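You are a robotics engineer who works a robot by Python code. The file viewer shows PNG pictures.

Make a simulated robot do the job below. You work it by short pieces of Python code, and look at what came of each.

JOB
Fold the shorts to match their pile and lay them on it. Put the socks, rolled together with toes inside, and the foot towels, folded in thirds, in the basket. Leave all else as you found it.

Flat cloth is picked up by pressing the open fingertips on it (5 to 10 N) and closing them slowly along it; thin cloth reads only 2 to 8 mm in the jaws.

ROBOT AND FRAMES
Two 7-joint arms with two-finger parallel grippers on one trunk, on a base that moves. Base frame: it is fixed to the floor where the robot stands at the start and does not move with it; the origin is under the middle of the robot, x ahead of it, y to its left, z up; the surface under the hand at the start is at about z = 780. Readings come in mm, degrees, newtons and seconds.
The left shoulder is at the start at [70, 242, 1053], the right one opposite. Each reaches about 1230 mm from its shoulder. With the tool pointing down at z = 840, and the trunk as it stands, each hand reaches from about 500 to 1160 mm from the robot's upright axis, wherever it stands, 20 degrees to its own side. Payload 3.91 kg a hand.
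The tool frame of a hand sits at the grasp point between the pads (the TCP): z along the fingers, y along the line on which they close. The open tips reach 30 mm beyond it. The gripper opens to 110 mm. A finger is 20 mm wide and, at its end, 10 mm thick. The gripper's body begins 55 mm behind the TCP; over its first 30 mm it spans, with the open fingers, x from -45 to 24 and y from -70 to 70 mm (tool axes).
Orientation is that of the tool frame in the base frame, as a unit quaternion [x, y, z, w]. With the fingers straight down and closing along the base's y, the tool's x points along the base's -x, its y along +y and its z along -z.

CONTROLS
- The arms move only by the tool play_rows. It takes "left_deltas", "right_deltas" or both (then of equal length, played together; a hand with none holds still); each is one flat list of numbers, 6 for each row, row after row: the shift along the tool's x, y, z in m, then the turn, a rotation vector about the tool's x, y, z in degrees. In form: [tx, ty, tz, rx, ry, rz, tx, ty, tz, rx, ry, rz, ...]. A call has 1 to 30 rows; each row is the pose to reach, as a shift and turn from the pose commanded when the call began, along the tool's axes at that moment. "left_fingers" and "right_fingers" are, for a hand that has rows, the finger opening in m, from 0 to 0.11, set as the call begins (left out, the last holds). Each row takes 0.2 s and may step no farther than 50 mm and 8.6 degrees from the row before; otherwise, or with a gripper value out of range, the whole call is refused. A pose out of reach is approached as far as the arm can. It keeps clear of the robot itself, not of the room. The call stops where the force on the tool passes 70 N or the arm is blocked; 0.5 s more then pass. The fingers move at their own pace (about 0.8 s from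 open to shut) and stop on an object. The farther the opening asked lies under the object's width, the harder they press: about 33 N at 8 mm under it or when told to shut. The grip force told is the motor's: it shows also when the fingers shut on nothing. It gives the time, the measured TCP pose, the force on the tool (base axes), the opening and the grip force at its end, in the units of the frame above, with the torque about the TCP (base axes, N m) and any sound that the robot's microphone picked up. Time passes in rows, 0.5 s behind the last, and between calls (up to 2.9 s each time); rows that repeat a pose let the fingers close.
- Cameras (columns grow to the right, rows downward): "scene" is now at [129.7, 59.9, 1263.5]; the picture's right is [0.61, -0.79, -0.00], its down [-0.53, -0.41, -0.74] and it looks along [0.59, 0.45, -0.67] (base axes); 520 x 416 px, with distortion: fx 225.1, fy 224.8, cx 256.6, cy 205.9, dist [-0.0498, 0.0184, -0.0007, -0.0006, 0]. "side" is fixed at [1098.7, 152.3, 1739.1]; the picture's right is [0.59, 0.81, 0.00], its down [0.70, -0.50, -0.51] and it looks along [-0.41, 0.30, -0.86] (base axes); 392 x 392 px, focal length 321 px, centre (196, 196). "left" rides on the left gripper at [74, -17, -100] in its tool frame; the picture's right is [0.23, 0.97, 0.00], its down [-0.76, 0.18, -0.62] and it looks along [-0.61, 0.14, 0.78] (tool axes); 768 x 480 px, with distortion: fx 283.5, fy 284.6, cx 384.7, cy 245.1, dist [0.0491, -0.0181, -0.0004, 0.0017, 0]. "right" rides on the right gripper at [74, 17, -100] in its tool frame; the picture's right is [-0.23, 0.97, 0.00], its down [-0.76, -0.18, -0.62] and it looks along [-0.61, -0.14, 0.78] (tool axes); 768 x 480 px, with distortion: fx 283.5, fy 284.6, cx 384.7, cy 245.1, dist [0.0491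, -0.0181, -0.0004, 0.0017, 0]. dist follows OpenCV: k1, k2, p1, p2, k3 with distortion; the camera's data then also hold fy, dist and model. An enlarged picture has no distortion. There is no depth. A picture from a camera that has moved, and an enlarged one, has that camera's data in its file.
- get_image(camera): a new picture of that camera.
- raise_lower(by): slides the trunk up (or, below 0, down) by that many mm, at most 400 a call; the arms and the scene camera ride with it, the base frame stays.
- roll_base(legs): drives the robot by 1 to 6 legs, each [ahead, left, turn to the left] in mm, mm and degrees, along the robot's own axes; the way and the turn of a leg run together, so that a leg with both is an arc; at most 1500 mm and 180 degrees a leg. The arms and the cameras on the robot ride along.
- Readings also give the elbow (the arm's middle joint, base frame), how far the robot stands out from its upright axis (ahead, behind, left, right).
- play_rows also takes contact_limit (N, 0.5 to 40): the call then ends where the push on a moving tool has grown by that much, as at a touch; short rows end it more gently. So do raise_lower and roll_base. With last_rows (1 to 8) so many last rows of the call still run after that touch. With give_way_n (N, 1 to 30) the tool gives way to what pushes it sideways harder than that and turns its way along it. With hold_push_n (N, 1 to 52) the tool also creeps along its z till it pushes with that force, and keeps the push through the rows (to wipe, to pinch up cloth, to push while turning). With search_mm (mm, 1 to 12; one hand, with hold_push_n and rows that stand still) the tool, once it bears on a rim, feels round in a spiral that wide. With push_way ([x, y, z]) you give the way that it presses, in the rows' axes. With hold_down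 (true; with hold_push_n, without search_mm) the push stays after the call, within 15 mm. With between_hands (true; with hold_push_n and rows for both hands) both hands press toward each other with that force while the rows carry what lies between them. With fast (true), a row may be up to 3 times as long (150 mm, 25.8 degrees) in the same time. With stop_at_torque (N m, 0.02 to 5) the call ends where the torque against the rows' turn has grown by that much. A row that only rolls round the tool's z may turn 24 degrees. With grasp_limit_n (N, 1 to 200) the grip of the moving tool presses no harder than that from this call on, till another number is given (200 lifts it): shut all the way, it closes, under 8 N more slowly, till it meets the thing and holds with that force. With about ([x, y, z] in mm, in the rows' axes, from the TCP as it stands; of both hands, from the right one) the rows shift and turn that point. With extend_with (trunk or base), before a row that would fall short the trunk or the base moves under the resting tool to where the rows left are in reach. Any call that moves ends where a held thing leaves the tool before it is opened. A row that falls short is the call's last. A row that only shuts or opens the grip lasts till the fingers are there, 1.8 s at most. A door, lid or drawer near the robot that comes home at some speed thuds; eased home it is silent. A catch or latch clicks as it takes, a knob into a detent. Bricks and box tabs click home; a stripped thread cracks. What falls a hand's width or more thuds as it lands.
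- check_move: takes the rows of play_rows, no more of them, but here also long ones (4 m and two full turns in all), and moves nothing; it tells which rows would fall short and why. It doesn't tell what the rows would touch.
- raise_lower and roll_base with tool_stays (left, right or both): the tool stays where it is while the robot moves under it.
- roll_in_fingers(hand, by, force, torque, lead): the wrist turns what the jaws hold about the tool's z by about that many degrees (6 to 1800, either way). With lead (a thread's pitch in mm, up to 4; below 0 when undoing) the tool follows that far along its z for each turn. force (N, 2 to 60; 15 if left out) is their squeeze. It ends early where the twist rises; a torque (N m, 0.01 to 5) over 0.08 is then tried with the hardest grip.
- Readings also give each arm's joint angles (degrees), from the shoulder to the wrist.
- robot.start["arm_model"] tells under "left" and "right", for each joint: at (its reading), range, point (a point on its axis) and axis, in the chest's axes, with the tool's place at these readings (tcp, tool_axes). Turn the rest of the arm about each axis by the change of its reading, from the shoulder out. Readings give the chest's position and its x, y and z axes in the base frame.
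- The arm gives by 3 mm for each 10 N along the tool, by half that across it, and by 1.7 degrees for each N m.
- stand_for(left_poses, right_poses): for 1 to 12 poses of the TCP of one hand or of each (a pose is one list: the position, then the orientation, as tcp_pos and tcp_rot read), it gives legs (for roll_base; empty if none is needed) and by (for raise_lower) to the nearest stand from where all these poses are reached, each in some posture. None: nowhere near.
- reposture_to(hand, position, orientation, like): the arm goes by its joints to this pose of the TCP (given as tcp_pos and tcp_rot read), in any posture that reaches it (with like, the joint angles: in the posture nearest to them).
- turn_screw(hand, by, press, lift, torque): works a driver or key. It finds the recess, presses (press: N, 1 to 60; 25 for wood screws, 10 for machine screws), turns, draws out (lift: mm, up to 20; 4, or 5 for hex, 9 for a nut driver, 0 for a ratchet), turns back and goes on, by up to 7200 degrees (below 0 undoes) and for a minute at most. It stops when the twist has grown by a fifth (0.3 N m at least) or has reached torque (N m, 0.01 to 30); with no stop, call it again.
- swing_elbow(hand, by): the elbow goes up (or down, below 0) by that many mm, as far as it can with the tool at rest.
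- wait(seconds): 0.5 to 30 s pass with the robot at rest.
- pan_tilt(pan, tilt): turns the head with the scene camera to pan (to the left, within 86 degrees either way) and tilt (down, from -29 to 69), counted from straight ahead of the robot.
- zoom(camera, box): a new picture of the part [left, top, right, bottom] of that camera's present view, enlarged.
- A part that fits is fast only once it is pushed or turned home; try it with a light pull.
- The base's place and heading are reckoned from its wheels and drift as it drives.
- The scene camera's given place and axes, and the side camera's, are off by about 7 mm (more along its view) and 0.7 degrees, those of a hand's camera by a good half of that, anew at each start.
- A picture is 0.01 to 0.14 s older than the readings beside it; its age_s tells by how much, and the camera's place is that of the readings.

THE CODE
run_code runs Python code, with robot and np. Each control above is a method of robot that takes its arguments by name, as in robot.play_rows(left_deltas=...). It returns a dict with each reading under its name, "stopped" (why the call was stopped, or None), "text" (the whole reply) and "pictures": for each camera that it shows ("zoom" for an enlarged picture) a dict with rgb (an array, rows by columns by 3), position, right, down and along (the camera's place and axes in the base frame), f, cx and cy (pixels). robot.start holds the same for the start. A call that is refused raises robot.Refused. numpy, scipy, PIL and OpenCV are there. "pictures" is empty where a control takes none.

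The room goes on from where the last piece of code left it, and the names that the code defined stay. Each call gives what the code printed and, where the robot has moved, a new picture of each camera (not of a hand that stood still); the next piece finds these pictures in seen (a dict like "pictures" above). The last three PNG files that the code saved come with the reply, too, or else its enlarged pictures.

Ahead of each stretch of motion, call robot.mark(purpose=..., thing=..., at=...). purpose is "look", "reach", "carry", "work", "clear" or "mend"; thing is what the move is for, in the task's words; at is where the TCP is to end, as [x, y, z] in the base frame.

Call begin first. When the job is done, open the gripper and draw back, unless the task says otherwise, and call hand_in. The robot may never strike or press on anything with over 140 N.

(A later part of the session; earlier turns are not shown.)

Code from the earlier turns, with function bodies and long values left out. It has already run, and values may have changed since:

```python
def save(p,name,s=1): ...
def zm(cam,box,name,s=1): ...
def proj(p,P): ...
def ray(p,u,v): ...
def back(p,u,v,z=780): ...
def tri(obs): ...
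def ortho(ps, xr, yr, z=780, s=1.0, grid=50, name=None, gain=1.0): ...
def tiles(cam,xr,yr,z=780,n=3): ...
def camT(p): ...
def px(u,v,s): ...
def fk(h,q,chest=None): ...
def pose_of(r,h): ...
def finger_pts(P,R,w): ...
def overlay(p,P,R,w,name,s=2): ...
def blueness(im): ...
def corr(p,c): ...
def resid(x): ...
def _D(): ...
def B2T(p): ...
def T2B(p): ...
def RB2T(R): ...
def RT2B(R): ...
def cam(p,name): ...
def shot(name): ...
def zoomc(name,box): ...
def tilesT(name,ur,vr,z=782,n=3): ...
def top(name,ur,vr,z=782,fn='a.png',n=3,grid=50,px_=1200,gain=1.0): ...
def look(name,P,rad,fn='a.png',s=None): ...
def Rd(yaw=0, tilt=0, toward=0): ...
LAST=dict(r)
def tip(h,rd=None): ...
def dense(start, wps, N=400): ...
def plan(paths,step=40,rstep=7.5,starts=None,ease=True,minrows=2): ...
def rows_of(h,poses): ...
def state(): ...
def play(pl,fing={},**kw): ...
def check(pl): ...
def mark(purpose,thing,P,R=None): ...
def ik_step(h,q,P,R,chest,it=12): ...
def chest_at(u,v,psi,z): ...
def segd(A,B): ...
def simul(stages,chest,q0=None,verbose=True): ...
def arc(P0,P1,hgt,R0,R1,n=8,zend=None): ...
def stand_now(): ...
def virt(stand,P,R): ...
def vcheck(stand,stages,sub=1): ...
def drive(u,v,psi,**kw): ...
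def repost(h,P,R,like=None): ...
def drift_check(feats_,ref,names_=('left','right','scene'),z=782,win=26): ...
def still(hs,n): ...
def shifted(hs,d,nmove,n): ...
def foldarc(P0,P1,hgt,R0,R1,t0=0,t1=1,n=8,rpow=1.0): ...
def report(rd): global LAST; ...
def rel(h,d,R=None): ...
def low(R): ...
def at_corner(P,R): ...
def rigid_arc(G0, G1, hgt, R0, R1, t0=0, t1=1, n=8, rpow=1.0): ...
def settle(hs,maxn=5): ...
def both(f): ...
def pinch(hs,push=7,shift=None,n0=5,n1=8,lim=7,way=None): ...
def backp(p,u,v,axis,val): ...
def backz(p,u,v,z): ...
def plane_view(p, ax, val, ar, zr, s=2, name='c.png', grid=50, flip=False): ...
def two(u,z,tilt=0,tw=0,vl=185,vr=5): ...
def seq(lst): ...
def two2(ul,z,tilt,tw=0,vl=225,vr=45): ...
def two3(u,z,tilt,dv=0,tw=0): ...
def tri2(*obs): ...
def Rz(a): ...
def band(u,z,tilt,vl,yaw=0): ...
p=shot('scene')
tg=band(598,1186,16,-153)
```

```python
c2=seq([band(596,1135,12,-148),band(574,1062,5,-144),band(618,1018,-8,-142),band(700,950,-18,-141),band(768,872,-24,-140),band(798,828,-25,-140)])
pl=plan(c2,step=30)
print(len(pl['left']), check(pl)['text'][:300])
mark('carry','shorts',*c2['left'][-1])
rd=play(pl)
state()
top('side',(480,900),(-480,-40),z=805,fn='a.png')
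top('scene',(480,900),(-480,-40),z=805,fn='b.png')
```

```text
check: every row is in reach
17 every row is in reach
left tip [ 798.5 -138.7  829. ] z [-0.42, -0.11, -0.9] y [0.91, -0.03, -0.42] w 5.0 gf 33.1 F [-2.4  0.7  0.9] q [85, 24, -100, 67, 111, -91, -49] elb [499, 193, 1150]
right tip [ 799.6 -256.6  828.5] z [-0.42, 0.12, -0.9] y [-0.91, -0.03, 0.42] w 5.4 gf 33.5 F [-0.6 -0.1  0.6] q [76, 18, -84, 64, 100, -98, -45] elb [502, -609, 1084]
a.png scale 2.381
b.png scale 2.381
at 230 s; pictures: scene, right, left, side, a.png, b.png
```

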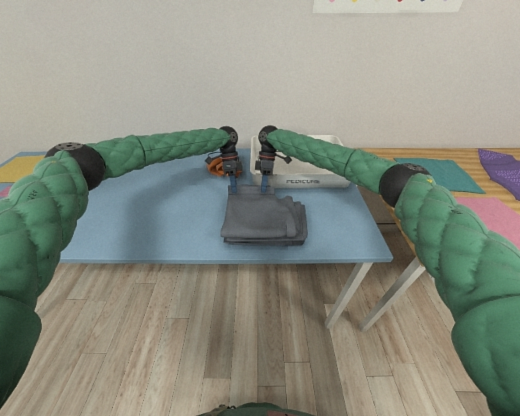

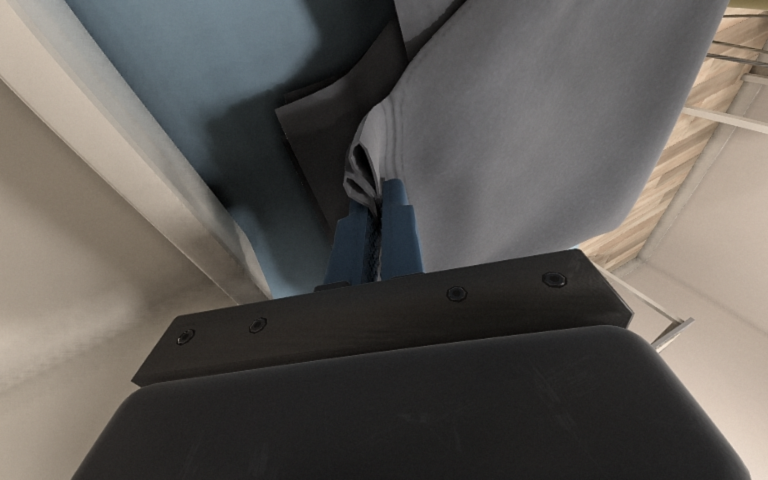

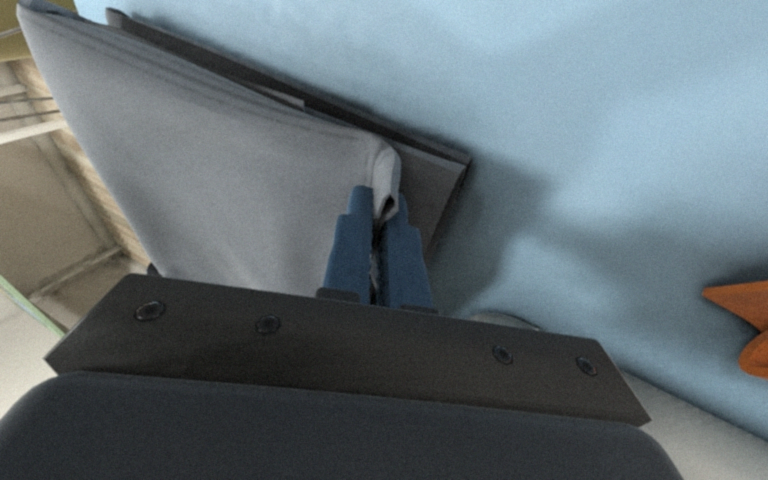

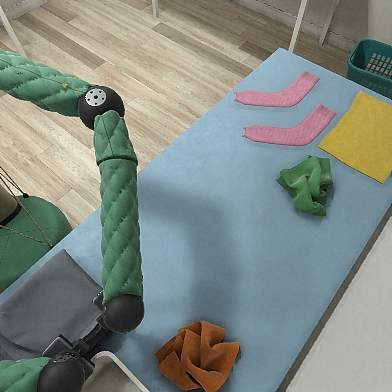

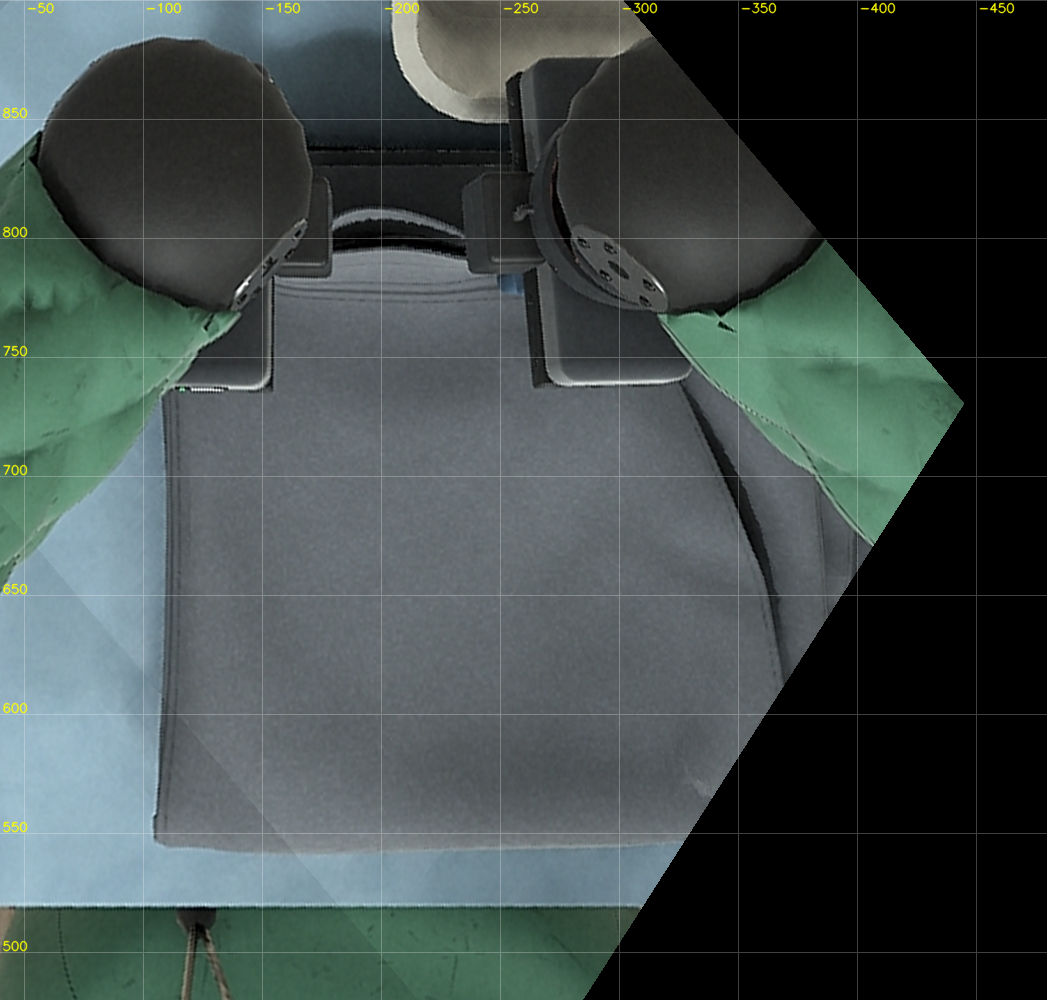

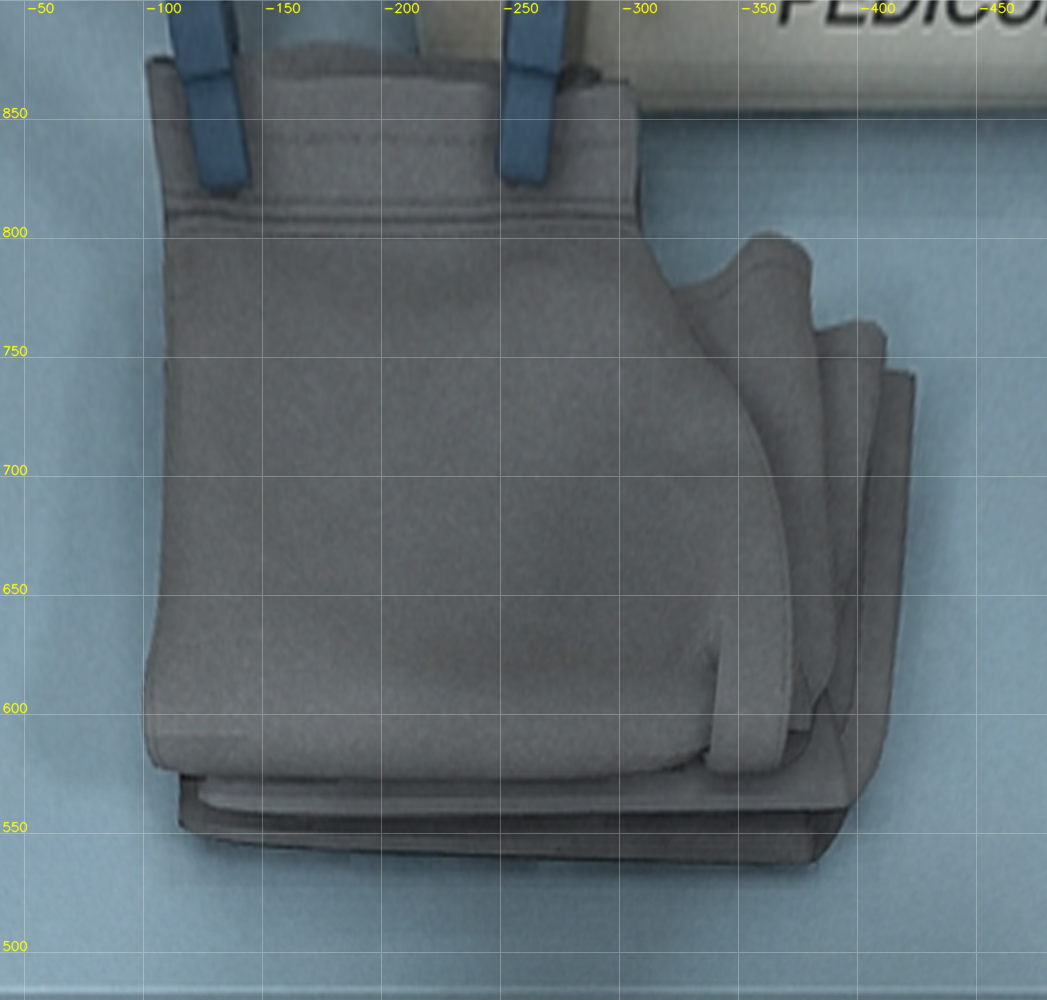

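```python
a=band(804,828,-25,-140); b=band(824,846,-24,-140); c=band(838,885,-18,-140); d=band(825,960,-5,-140)
mark('clear','shorts',*d['left'])
rd=play(plan(seq([a]),step=5,minrows=3),{'left':46,'right':46})
rd=play(plan(seq([b,c,d]),step=22))
state()
top('side',(480,900),(-480,-40),z=805,fn='a.png')
top('scene',(480,900),(-480,-40),z=805,fn='b.png')
```

```text
left tip [ 824.4 -140.1  960.7] z [-0.09, -0.12, -0.99] y [1.0, -0.03, -0.09] w 45.6 gf 0.0 F [-0.2  0.1 -0.4] q [94, 29, -98, 79, 103, -82, -42] elb [480, 243, 1235]
right tip [ 824.5 -258.5  961. ] z [-0.09, 0.12, -0.99] y [-1.0, -0.02, 0.09] w 45.4 gf 0.1 F [-0.2  0.   0.1] q [85, 24, -83, 77, 92, -91, -38] elb [498, -658, 1162]
a.png scale 2.381
b.png scale 2.381
at 234 s; pictures: scene, right, left, side, a.png, b.png
```

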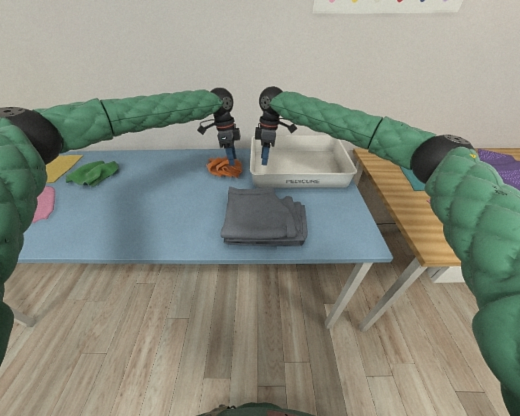

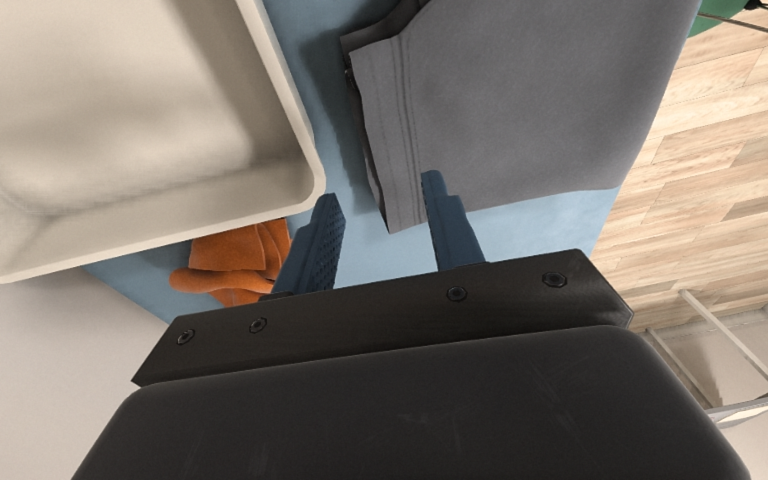

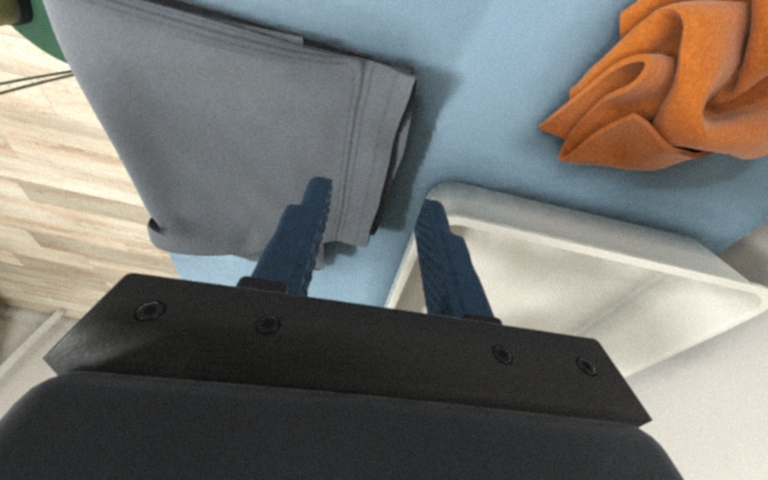

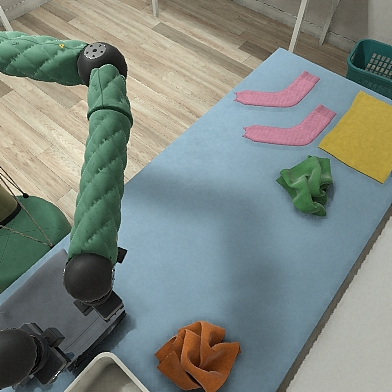

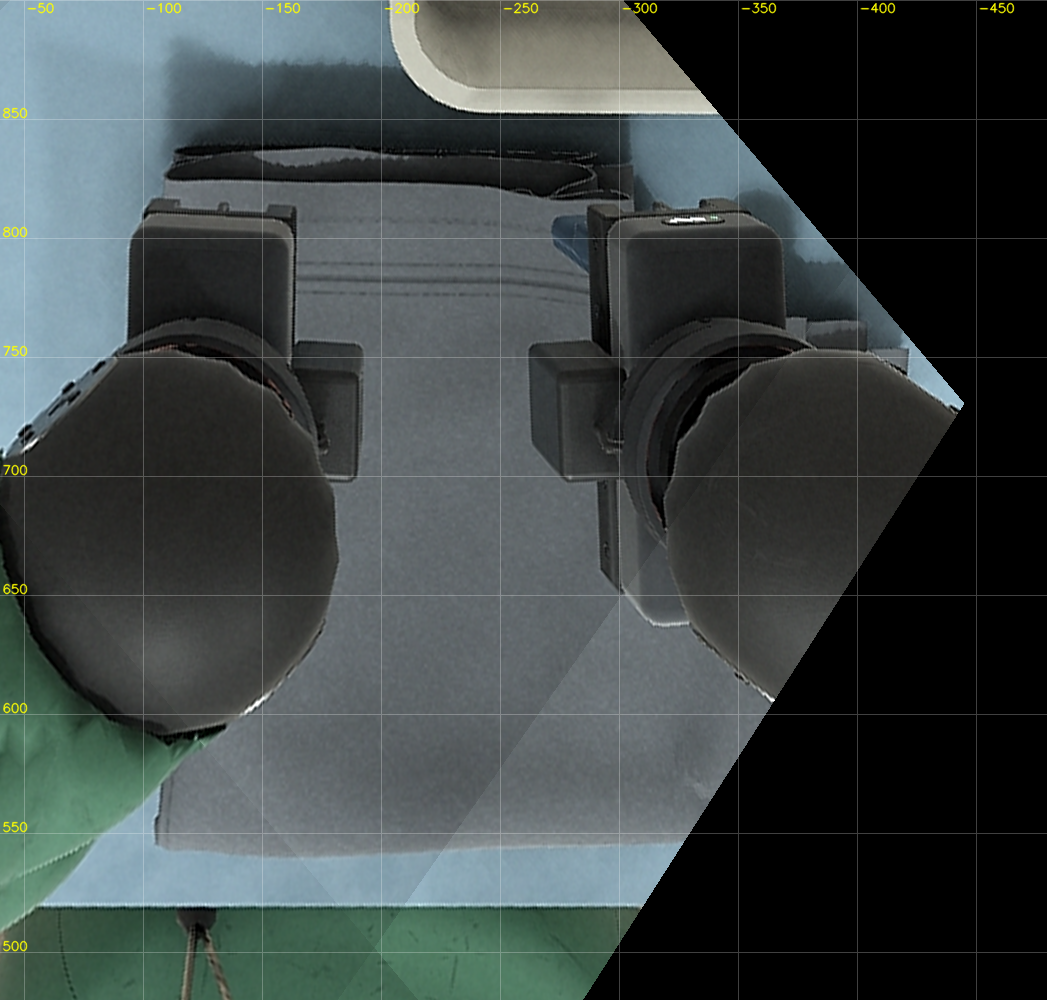

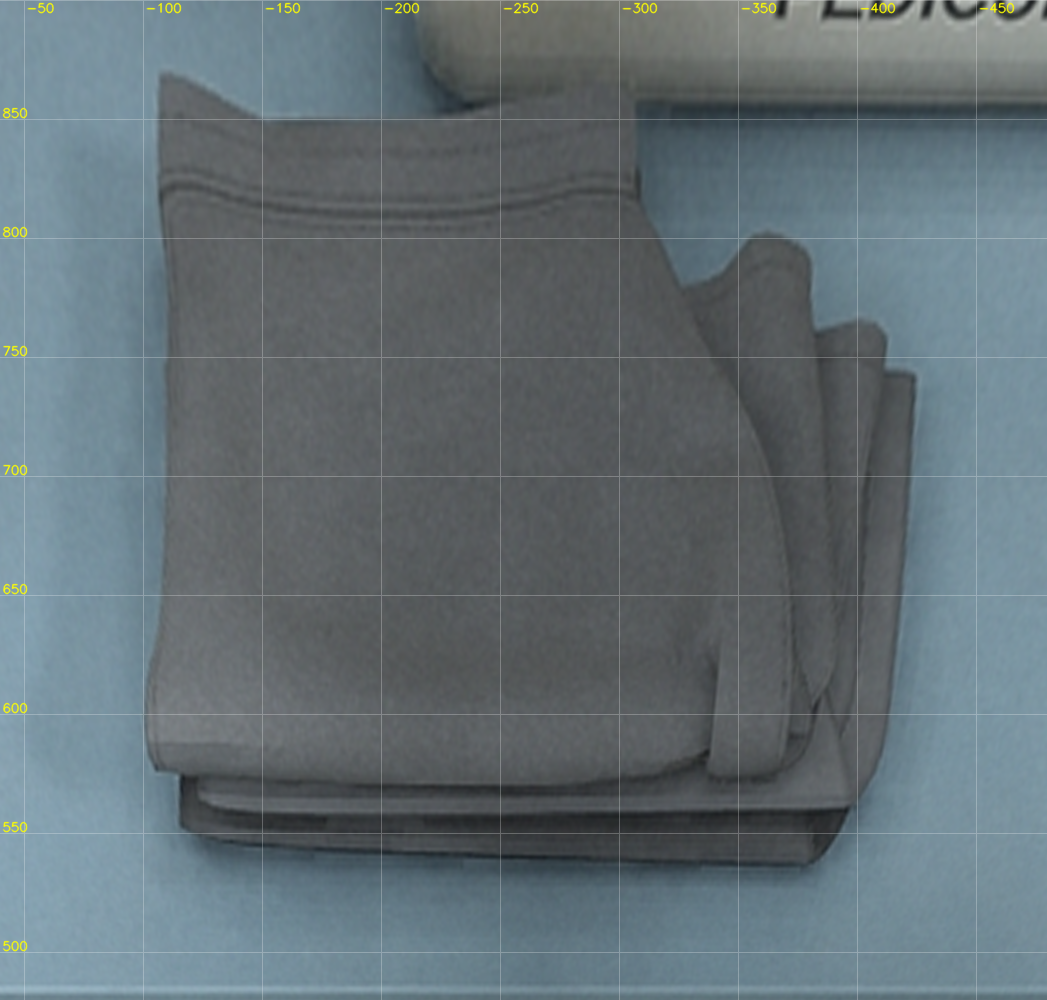

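```python
look('scene',(690,-260,810),230,'a.png')
top('side',(480,1260),(440,1200),z=783,fn='b.png')
top('side',(860,1260),(-220,160),z=800,fn='c.png')
```

```text
b.png scale 1.282
c.png scale 2.5
at 234 s; pictures: a.png, b.png, c.png
```

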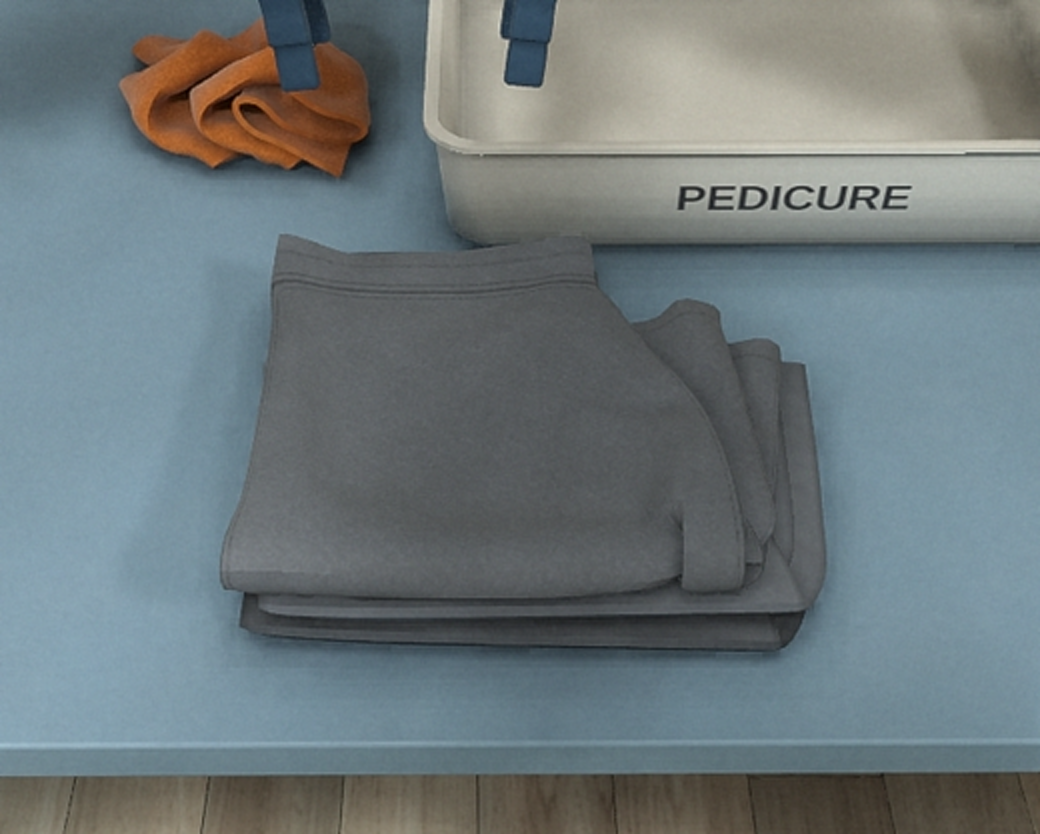

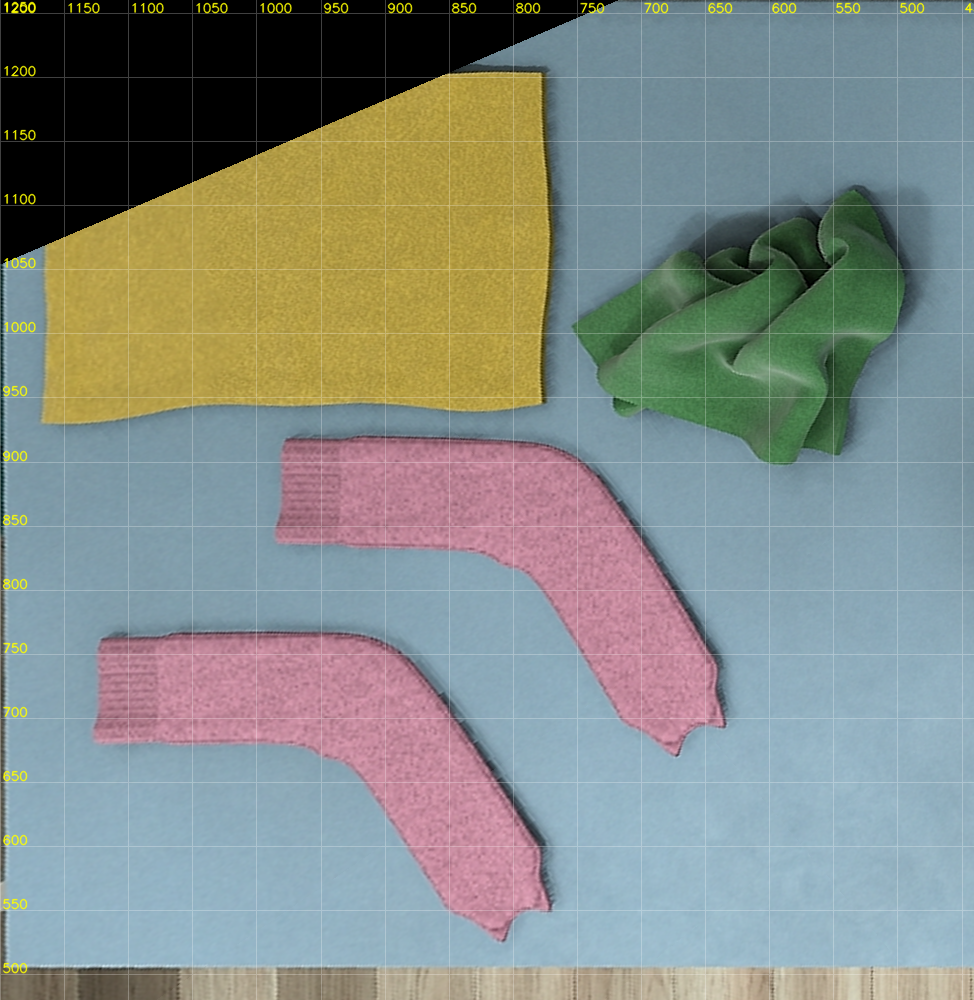

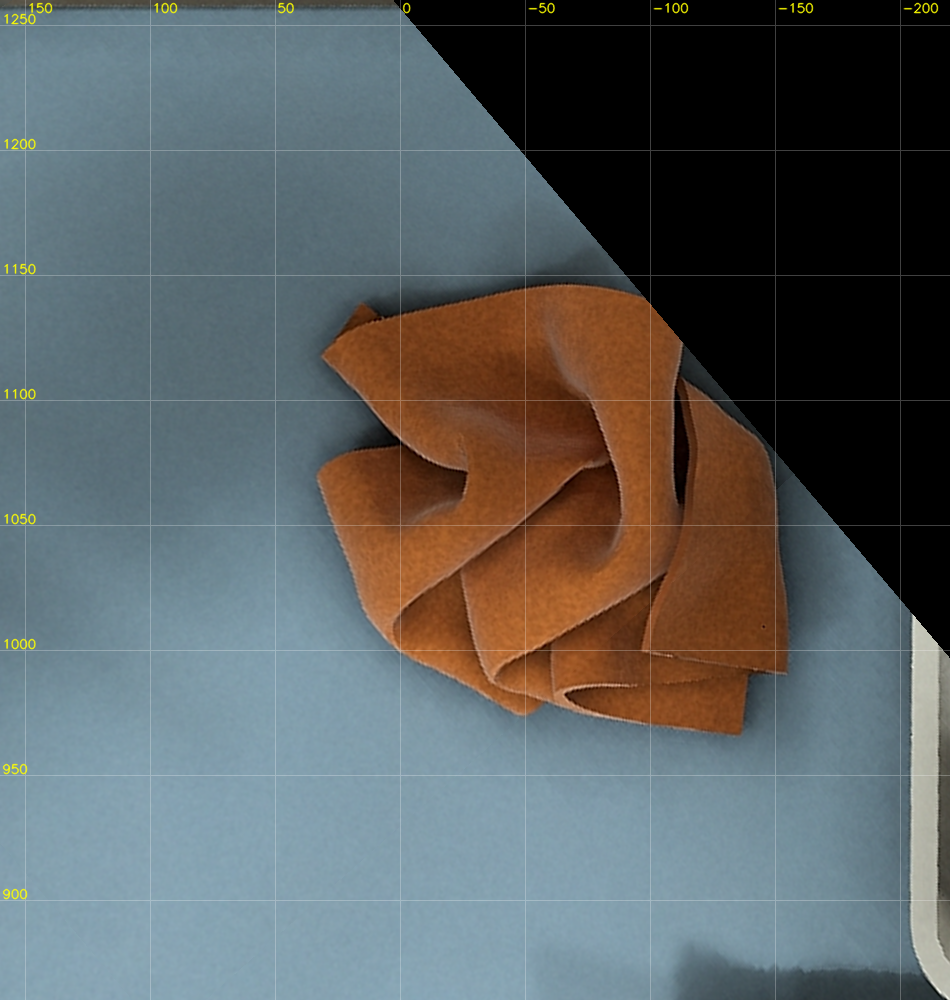

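```python
am=robot.start['arm_model']
for h in ('left','right'):
    print(h)
    m=am[h]
    for k,v in (m.items() if isinstance(m,dict) else enumerate(m)): print('  ',k,v)
look('side',(620,830,783),150,'a.png')
look('side',(770,690,783),150,'b.png')
```

```text
left
   at [-55.91, 72.6, 75.27, 122.53, 91.13, -110.15, 16.63]
   range [[-66.0, 170.0], [-23.0, 147.0], [-147.0, 147.0], [2.0, 144.0], [-164.0, 164.0], [-115.0, 115.0], [-172.0, 172.0]]
   point [[63.0, 151.4, 1.8], [63.0, 238.0, 2.2], [23.0, 392.9, -24.6], [-36.8, 765.1, -75.5], [116.6, 757.5, -18.0], [420.5, 665.6, 102.1], [421.2, 666.0, 47.1]]
   axis [[0.0, -1.0, -0.0043], [0.566, 0.0035, -0.8244], [0.2466, -0.9549, 0.1652], [0.3474, -0.072, -0.9349], [-0.8954, 0.2707, -0.3536], [-0.2854, -0.9584, -0.0111], [-0.0125, -0.0079, 0.9999]]
   slides [False, False, False, False, False, False, False]
   tcp [422.9, 667.1, -87.9]
   tool_axes [[-0.9999, -0.0007, -0.0125], [-0.0008, 1.0, 0.0079], [0.0125, 0.0079, -0.9999]]
right
   at [101.87, 22.84, -84.14, 109.03, 103.51, -95.94, 87.53]
   range [[-66.0, 170.0], [-23.0, 147.0], [-147.0, 147.0], [2.0, 144.0], [-164.0, 164.0], [-115.0, 115.0], [-172.0, 172.0]]
   point [[63.0, -160.4, 0.5], [63.0, -247.0, 0.1], [209.1, -310.1, 31.6], [563.3, -423.3, 111.9], [606.0, -267.3, 138.8], [620.4, 69.7, 176.9], [621.1, 70.2, 121.9]]
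   axis [[0.0, -1.0, -0.0043], [0.2122, 0.0042, -0.9772], [0.9006, -0.3889, 0.1939], [-0.2498, -0.0982, 0.9633], [0.0424, 0.9928, 0.1123], [0.999, -0.0441, 0.0121], [0.0125, 0.0082, -0.9999]]
   slides [False, False, False, False, False, False, False]
   tcp [622.7, 71.3, -13.0]
   tool_axes [[-0.9999, 0.0009, -0.0125], [0.0008, 1.0, 0.0082], [0.0125, 0.0082, -0.9999]]
at 234 s; pictures: a.png, b.png
```

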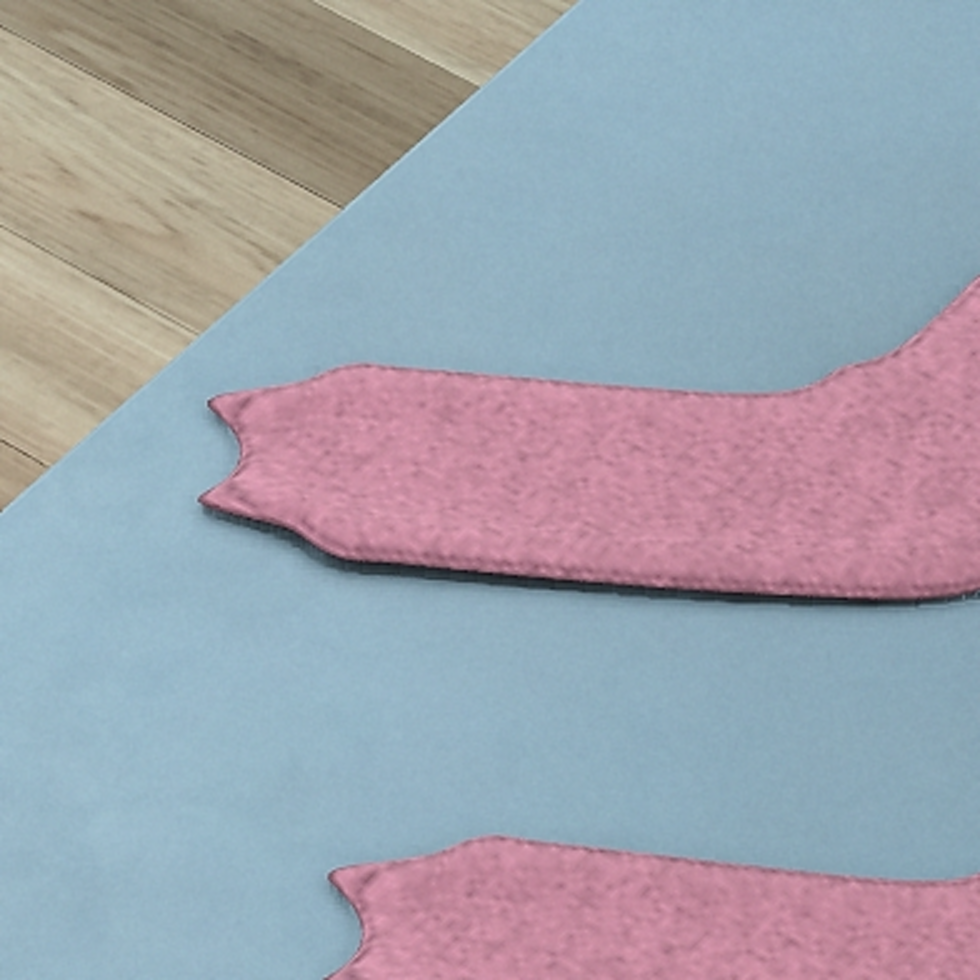

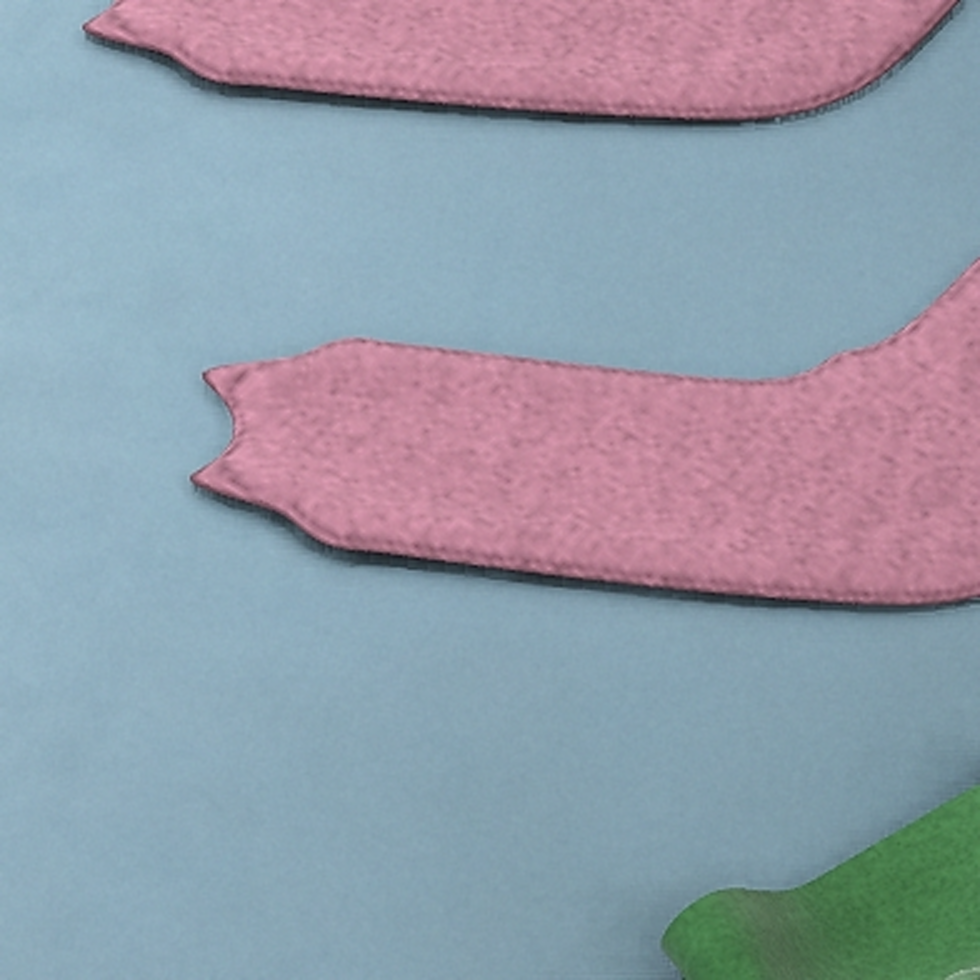

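```python
import cv2
p=shot('side'); p['s']=1
for nm,(x,y) in dict(leg1=(155,16),leg2=(293,50),dark=(112,12),tl=(0,0),l=(0,200),bask=(350,78)).items(): print(nm,backz(p,x,y,0).round())
print({k:v for k,v in LAST.items() if 'stands' in k})
top('side',(500,950),(600,1160),z=785,fn='a.png')
top('side',(-700,700),(-300,2200),z=0,fn='b.png',grid=200)
```

```text
leg1 [-1129.  1910.     0.]
leg2 [ 131. 2304.    0.]
dark [-1489.  1695.     0.]
tl [-2494.  1127.     0.]
l [-490. -152.    0.]
bask [ 668. 2290.    0.]
{'stands out': [990.0, 270.0, 570.0, 510.0]}
a.png scale 2.143
b.png scale 0.48
at 234 s; pictures: a.png, b.png
```

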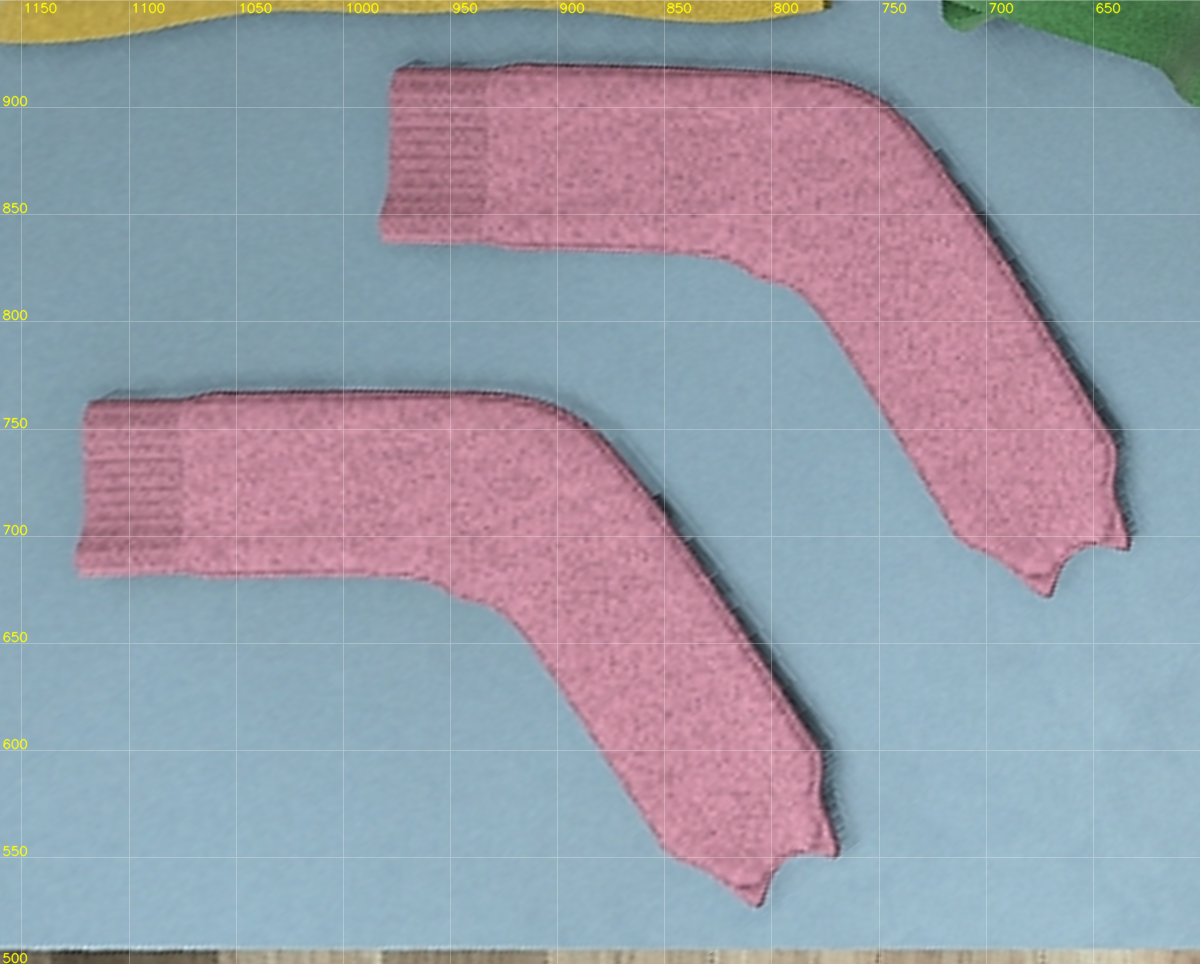

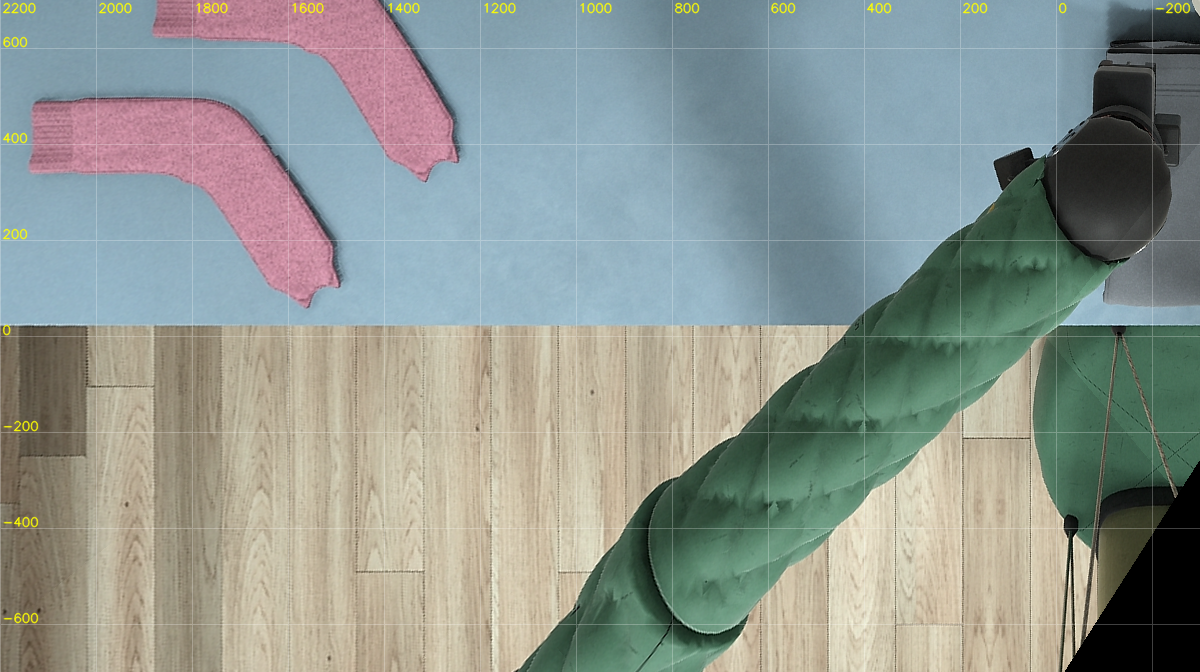

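```python
def az2(a): a=np.radians(a); return np.array([np.cos(a),np.sin(a),0])
RcB=Rd(0); RtB=Rd(-56); RcA=Rd(2); RtA=Rd(-54)
cB=np.array([877,946,784.]); tB=np.array([722,678,784.]); cA=np.array([722.5,1088.5,790]); tA=np.array([576,814,790.])
up=np.array([0,0,1.])
def Rs(az,t): return Rd(az-90,t,az)   # t>0: tilted back (fingers point along the rolling way)
def stages_for(yawz):
    st=[('pre',{'left':[(cB+60*up,RcB),(cB,RcB)],'right':[(tB+60*up,RtB),(tB,RtB)]}),
        ('carry',{'left':[((cA+cB)/2+90*up,RcB),(cA,RcA)],'right':[((tA+tB)/2+90*up,RtB),(tA,RtA)]}),
        ('tofold',{'left':[(cA+100*up,RcA),(np.array([540,790,850.]),Rd(yawz,42,36)),(np.array([560,802,790.]),Rd(yawz,42,36))],'right':[(tA+100*up,RtA),(np.array([600,450,950.]),Rd(-20)),(np.array([600,450,950.]),Rd(-20))]}),
        ('fold',{'left':[(np.array([600,830,840.]),Rd(yawz,0,36)),(np.array([640,860,810.]),Rd(yawz,-58,36))]}),
        ('s1a',{'left':[(np.array([620,850,880.]),Rs(36,0)),(np.array([610,840,795.]),Rs(36,45))]}),
        ('s1b',{'left':[(np.array([650,870,820.]),Rs(36,-65))]}),
        ('s3a',{'left':[(np.array([690,900,795.]),Rs(50,45))]}),
        ('s3b',{'left':[(np.array([715,935,825.]),Rs(70,-65))]}),
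        ('s6a',{'left':[(np.array([722,1050,800.]),Rs(90,45))]}),
        ('s6b',{'left':[(np.array([722,1100,830.]),Rs(90,-65))]})]
    return st
for stand in [(-120,900,0),(-120,1000,0),(-170,950,0),(-120,1000,-15)]:
    for yz in (36,-144):
        print(stand,yz); simul(stages_for(yz),chest_at(*stand,1202))
```

```text
68, 128, -91, 79]}
s1a rows 21 err {'left': 0} gap 322 elbz 1024 {'left': [88, 9, -117, 102, 50, -96, 47]}
s1b rows 16 err {'left': 0} gap 324 elbz 994 {'left': [65, 20, -78, 64, 131, -97, -12]}
s3a rows 16 err {'left': 0} gap 332 elbz 1005 {'left': [90, 11, -118, 92, 57, -94, 49]}
s3b rows 16 err {'left': 0} gap 342 elbz 966 {'left': [58, 31, -67, 73, 128, -73, 4]}
s6a rows 16 err {'left': 0} gap 462 elbz 984 {'left': [92, 15, -123, 79, 79, -99, 65]}
s6b rows 16 err {'left': 0} gap 474 elbz 997 {'left': [55, 48, -67, 82, 133, -60, 7]}
(-120, 900, 0) -144
pre rows 23 err {'left': 0, 'right': 0} gap 134 elbz 1056 {'left': [83, 12, -104, 52, 95, -74, 39], 'right': [70, 40, -82, 89, 75, -85, 104]}
carry rows 9 err {'left': 0, 'right': 0} gap 310 elbz 1037 {'left': [86, 37, -106, 88, 88, -72, 54], 'right': [68, 37, -84, 108, 71, -88, 124]}
tofold rows 25 err {'left': 0, 'right': 0} gap 215 elbz 1051 {'left': [92, 4, -121, 104, 58, -93, -36], 'right': [80, 68, -82, 106, 86, -91, 58]}
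fold rows 15 err {'left': 0} gap 311 elbz 1028 {'left': [69, 22, -86, 68, 131, -90, -102]}
s1a rows 21 err {'left': 0} gap 322 elbz 1035 {'left': [95, 5, -125, 102, 57, -89, 53]}
s1b rows 16 err {'left': 0} gap 324 elbz 1034 {'left': [70, 21, -89, 64, 140, -93, -16]}
s3a rows 16 err {'left': 0} gap 332 elbz 1050 {'left': [97, 6, -128, 92, 65, -86, 53]}
s3b rows 16 err {'left': 0} gap 342 elbz 1029 {'left': [67, 33, -84, 73, 142, -67, -3]}
s6a rows 16 err {'left': 0} gap 462 elbz 1051 {'left': [98, 11, -134, 79, 88, -91, 66]}
s6b rows 16 err {'left': 0} gap 474 elbz 1067 {'left': [68, 50, -87, 82, 148, -54, -2]}
(-120, 1000, 0) 36
pre rows 23 err {'left': 0, 'right': 0} gap 134 elbz 1067 {'left': [83, 3, -104, 44, 95, -75, 41], 'right': [69, 47, -81, 88, 76, -84, 96]}
carry rows 9 err {'left': 0, 'right': 0} gap 310 elbz 1052 {'left': [86, 29, -106, 86, 88, -72, 60], 'right': [67, 47, -83, 110, 72, -86, 117]}
tofold rows 16 err {'left': 0, 'right': 0} gap 270 elbz 1064 {'left': [88, -5, -116, 94, 58, -97, 141], 'right': [80, 73, -81, 101, 87, -90, 48]}
fold rows 15 err {'left': 0} gap 311 elbz 1000 {'left': [67, 13, -81, 63, 126, -90, 82]}
s1a rows 21 err {'left': 0} gap 322 elbz 1012 {'left': [89, -2, -117, 93, 55, -95, 48]}
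s1b rows 16 err {'left': 0} gap 324 elbz 983 {'left': [64, 12, -76, 58, 129, -95, -9]}
s3a rows 16 err {'left': 0} gap 332 elbz 994 {'left': [90, 0, -119, 83, 62, -94, 49]}
s3b rows 16 err {'left': 0} gap 342 elbz 955 {'left': [59, 24, -68, 71, 125, -69, 8]}
s6a rows 16 err {'left': 0} gap 462 elbz 974 {'left': [92, 6, -123, 73, 84, -100, 66]}
s6b rows 16 err {'left': 0} gap 474 elbz 983 {'left': [56, 42, -69, 84, 129, -53, 13]}
(-120, 1000, 0) -144
pre rows 23 err {'left': 0, 'right': 0} gap 134 elbz 1067 {'left': [83, 3, -104, 44, 95, -75, 41], 'right': [69, 47, -81, 88, 76, -84, 96]}
carry rows 9 err {'left': 0, 'right': 0} gap 310 elbz 1052 {'left': [86, 29, -106, 86, 88, -72, 60], 'right': [67, 47, -83, 110, 72, -86, 117]}
tofold rows 25 err {'left': 0, 'right': 0} gap 215 elbz 1064 {'left': [92, -7, -119, 94, 62, -93, -37], 'right': [79, 73, -81, 101, 87, -90, 48]}
fold rows 15 err {'left': 0} gap 311 elbz 1012 {'left': [68, 13, -84, 63, 129, -89, -99]}
s1a rows 21 err {'left': 0} gap 322 elbz 1019 {'left': [95, -5, -124, 93, 62, -89, 52]}
s1b rows 16 err {'left': 0} gap 324 elbz 1018 {'left': [69, 12, -86, 58, 137, -92, -13]}
s3a rows 16 err {'left': 0} gap 332 elbz 1033 {'left': [96, -4, -127, 83, 70, -87, 52]}
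s3b rows 16 err {'left': 0} gap 342 elbz 1014 {'left': [67, 26, -83, 71, 138, -63, 2]}
s6a rows 16 err {'left': 0} gap 462 elbz 1036 {'left': [97, 2, -133, 73, 93, -93, 67]}
s6b rows 16 err {'left': 0} gap 474 elbz 1049 {'left': [67, 44, -86, 84, 143, -47, 5]}
(-170, 950, 0) 36
pre rows 23 err {'left': 0, 'right': 0} gap 134 elbz 1062 {'left': [81, -1, -103, 28, 98, -76, 29], 'right': [70, 40, -81, 80, 76, -84, 96]}
carry rows 9 err {'left': 0, 'right': 0} gap 310 elbz 1048 {'left': [86, 30, -106, 79, 90, -72, 52], 'right': [69, 40, -83, 102, 73, -87, 116]}
tofold rows 16 err {'left': 0, 'right': 0} gap 270 elbz 1059 {'left': [88, 1, -115, 94, 55, -94, 136], 'right': [81, 66, -82, 97, 86, -91, 51]}
fold rows 15 err {'left': 0} gap 311 elbz 1021 {'left': [69, 12, -83, 54, 129, -95, 76]}
s1a rows 21 err {'left': 0} gap 322 elbz 1033 {'left': [88, 4, -116, 92, 51, -93, 43]}
s1b rows 16 err {'left': 0} gap 324 elbz 1009 {'left': [68, 11, -79, 49, 132, -101, -16]}
s3a rows 16 err {'left': 0} gap 332 elbz 1018 {'left': [89, 4, -118, 81, 59, -92, 44]}
s3b rows 16 err {'left': 0} gap 342 elbz 972 {'left': [61, 23, -68, 62, 128, -75, 2]}
s6a rows 16 err {'left': 0} gap 462 elbz 988 {'left': [91, 8, -123, 67, 81, -99, 60]}
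s6b rows 16 err {'left': 0} gap 474 elbz 990 {'left': [58, 41, -68, 74, 132, -60, 8]}
(-170, 950, 0) -144
pre rows 23 err {'left': 0, 'right': 0} gap 134 elbz 1062 {'left': [81, -1, -103, 28, 98, -76, 29], 'right': [70, 40, -81, 80, 76, -84, 96]}
carry rows 9 err {'left': 0, 'right': 0} gap 310 elbz 1048 {'left': [86, 30, -106, 79, 90, -72, 52], 'right': [69, 40, -83, 102, 73, -87, 116]}
tofold rows 25 err {'left': 0, 'right': 0} gap 215 elbz 1060 {'left': [91, -1, -119, 94, 59, -91, -41], 'right': [81, 66, -82, 97, 86, -91, 51]}
fold rows 15 err {'left': 0} gap 311 elbz 1030 {'left': [70, 13, -85, 54, 131, -94, -105]}
s1a rows 21 err {'left': 0} gap 322 elbz 1035 {'left': [94, 0, -124, 92, 59, -87, 47]}
s1b rows 16 err {'left': 0} gap 324 elbz 1035 {'left': [71, 11, -88, 49, 139, -98, -19]}
s3a rows 16 err {'left': 0} gap 332 elbz 1047 {'left': [95, 0, -127, 81, 68, -85, 47]}
s3b rows 16 err {'left': 0} gap 342 elbz 1021 {'left': [68, 25, -82, 62, 140, -70, -3]}
s6a rows 16 err {'left': 0} gap 462 elbz 1040 {'left': [95, 4, -133, 67, 90, -92, 60]}
s6b rows 16 err {'left': 0} gap 474 elbz 1049 {'left': [68, 42, -85, 74, 146, -55, 0]}
(-120, 1000, -15) 36
pre rows 21 err {'left': 0, 'right': 0} gap 136 elbz 1053 {'left': [84, 27, -104, 62, 93, -73, 50], 'right': [72, 26, -83, 76, 75, -86, 91]}
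carry rows 9 err {'left': 0, 'right': 0} gap 310 elbz 1037 {'left': [86, 50, -106, 96, 85, -72, 65], 'right': [70, 28, -86, 101, 72, -88, 112]}
tofold rows 16 err {'left': 0, 'right': 0} gap 270 elbz 1050 {'left': [88, 12, -115, 103, 58, -100, 147], 'right': [83, 51, -84, 92, 86, -91, 46]}
fold rows 15 err {'left': 0} gap 311 elbz 996 {'left': [62, 33, -75, 76, 127, -85, 86]}
s1a rows 21 err {'left': 0} gap 322 elbz 1007 {'left': [89, 16, -117, 102, 55, -99, 54]}
s1b rows 16 err {'left': 0} gap 324 elbz 971 {'left': [59, 32, -69, 73, 130, -90, -5]}
s3a rows 16 err {'left': 0} gap 332 elbz 985 {'left': [90, 19, -118, 93, 61, -98, 55]}
s3b rows 16 err {'left': 0} gap 342 elbz 969 {'left': [52, 44, -63, 83, 129, -63, 9]}
s6a rows 16 err {'left': 0} gap 462 elbz 990 {'left': [92, 26, -122, 85, 82, -102, 73]}
s6b rows 16 err {'left': 0} gap 474 elbz 1028 {'left': [47, 62, -63, 93, 137, -47, 9]}
(-120, 1000, -15) -144
pre rows 21 err {'left': 0, 'right': 0} gap 136 elbz 1053 {'left': [84, 27, -104, 62, 93, -73, 50], 'right': [72, 26, -83, 76, 75, -86, 91]}
carry rows 9 err {'left': 0, 'right': 0} gap 310 elbz 1037 {'left': [86, 50, -106, 96, 85, -72, 65], 'right': [70, 28, -86, 101, 72, -88, 112]}
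tofold rows 25 err {'left': 0, 'right': 0} gap 215 elbz 1051 {'left': [92, 10, -121, 103, 62, -96, -30], 'right': [83, 51, -84, 92, 86, -91, 46]}
fold rows 15 err {'left': 0} gap 311 elbz 1016 {'left': [65, 34, -80, 76, 130, -83, -96]}
s1a rows 21 err {'left': 0} gap 322 elbz 1025 {'left': [94, 13, -124, 102, 60, -94, 57]}
s1b rows 16 err {'left': 0} gap 324 elbz 1019 {'left': [66, 34, -82, 73, 138, -85, -10]}
s3a rows 16 err {'left': 0} gap 332 elbz 1037 {'left': [96, 15, -127, 93, 67, -92, 58]}
s3b rows 16 err {'left': 0} gap 342 elbz 1031 {'left': [63, 47, -80, 83, 141, -57, 2]}
s6a rows 16 err {'left': 0} gap 462 elbz 1055 {'left': [98, 23, -132, 85, 89, -96, 74]}
s6b rows 16 err {'left': 0} gap 474 elbz 1088 {'left': [63, 64, -85, 93, 150, -42, 0]}
at 234 s; pictures: none, as the robot has not moved
```

```python
P,R=tip('left'); mark('reach','socks',P+[0,1115,0],R)
rd=drive(-76,880,0)
state()
top('side',(480,900),(-480,-40),z=810,fn='a.png')
top('scene',(500,950),(600,1160),z=785,fn='b.png')
```

```text
stand [ -88.3  870.6    0.7 1203.3]
left tip [814.4 976.9 960.8] z [-0.09, -0.13, -0.99] y [1.0, -0.01, -0.09] w 45.6 gf 0.0 F [-0.8  0.4 -0.6] q [94, 29, -98, 79, 103, -82, -42] elb [465, 1353, 1236]
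right tip [815.7 858.7 961.1] z [-0.09, 0.12, -0.99] y [-1.0, -0.04, 0.09] w 45.4 gf 0.1 F [-0.3 -0.   0. ] q [85, 24, -83, 77, 92, -91, -38] elb [496, 452, 1162]
a.png scale 2.381
b.png scale 2.143
at 240 s; pictures: scene, right, left, side, a.png, b.png
```

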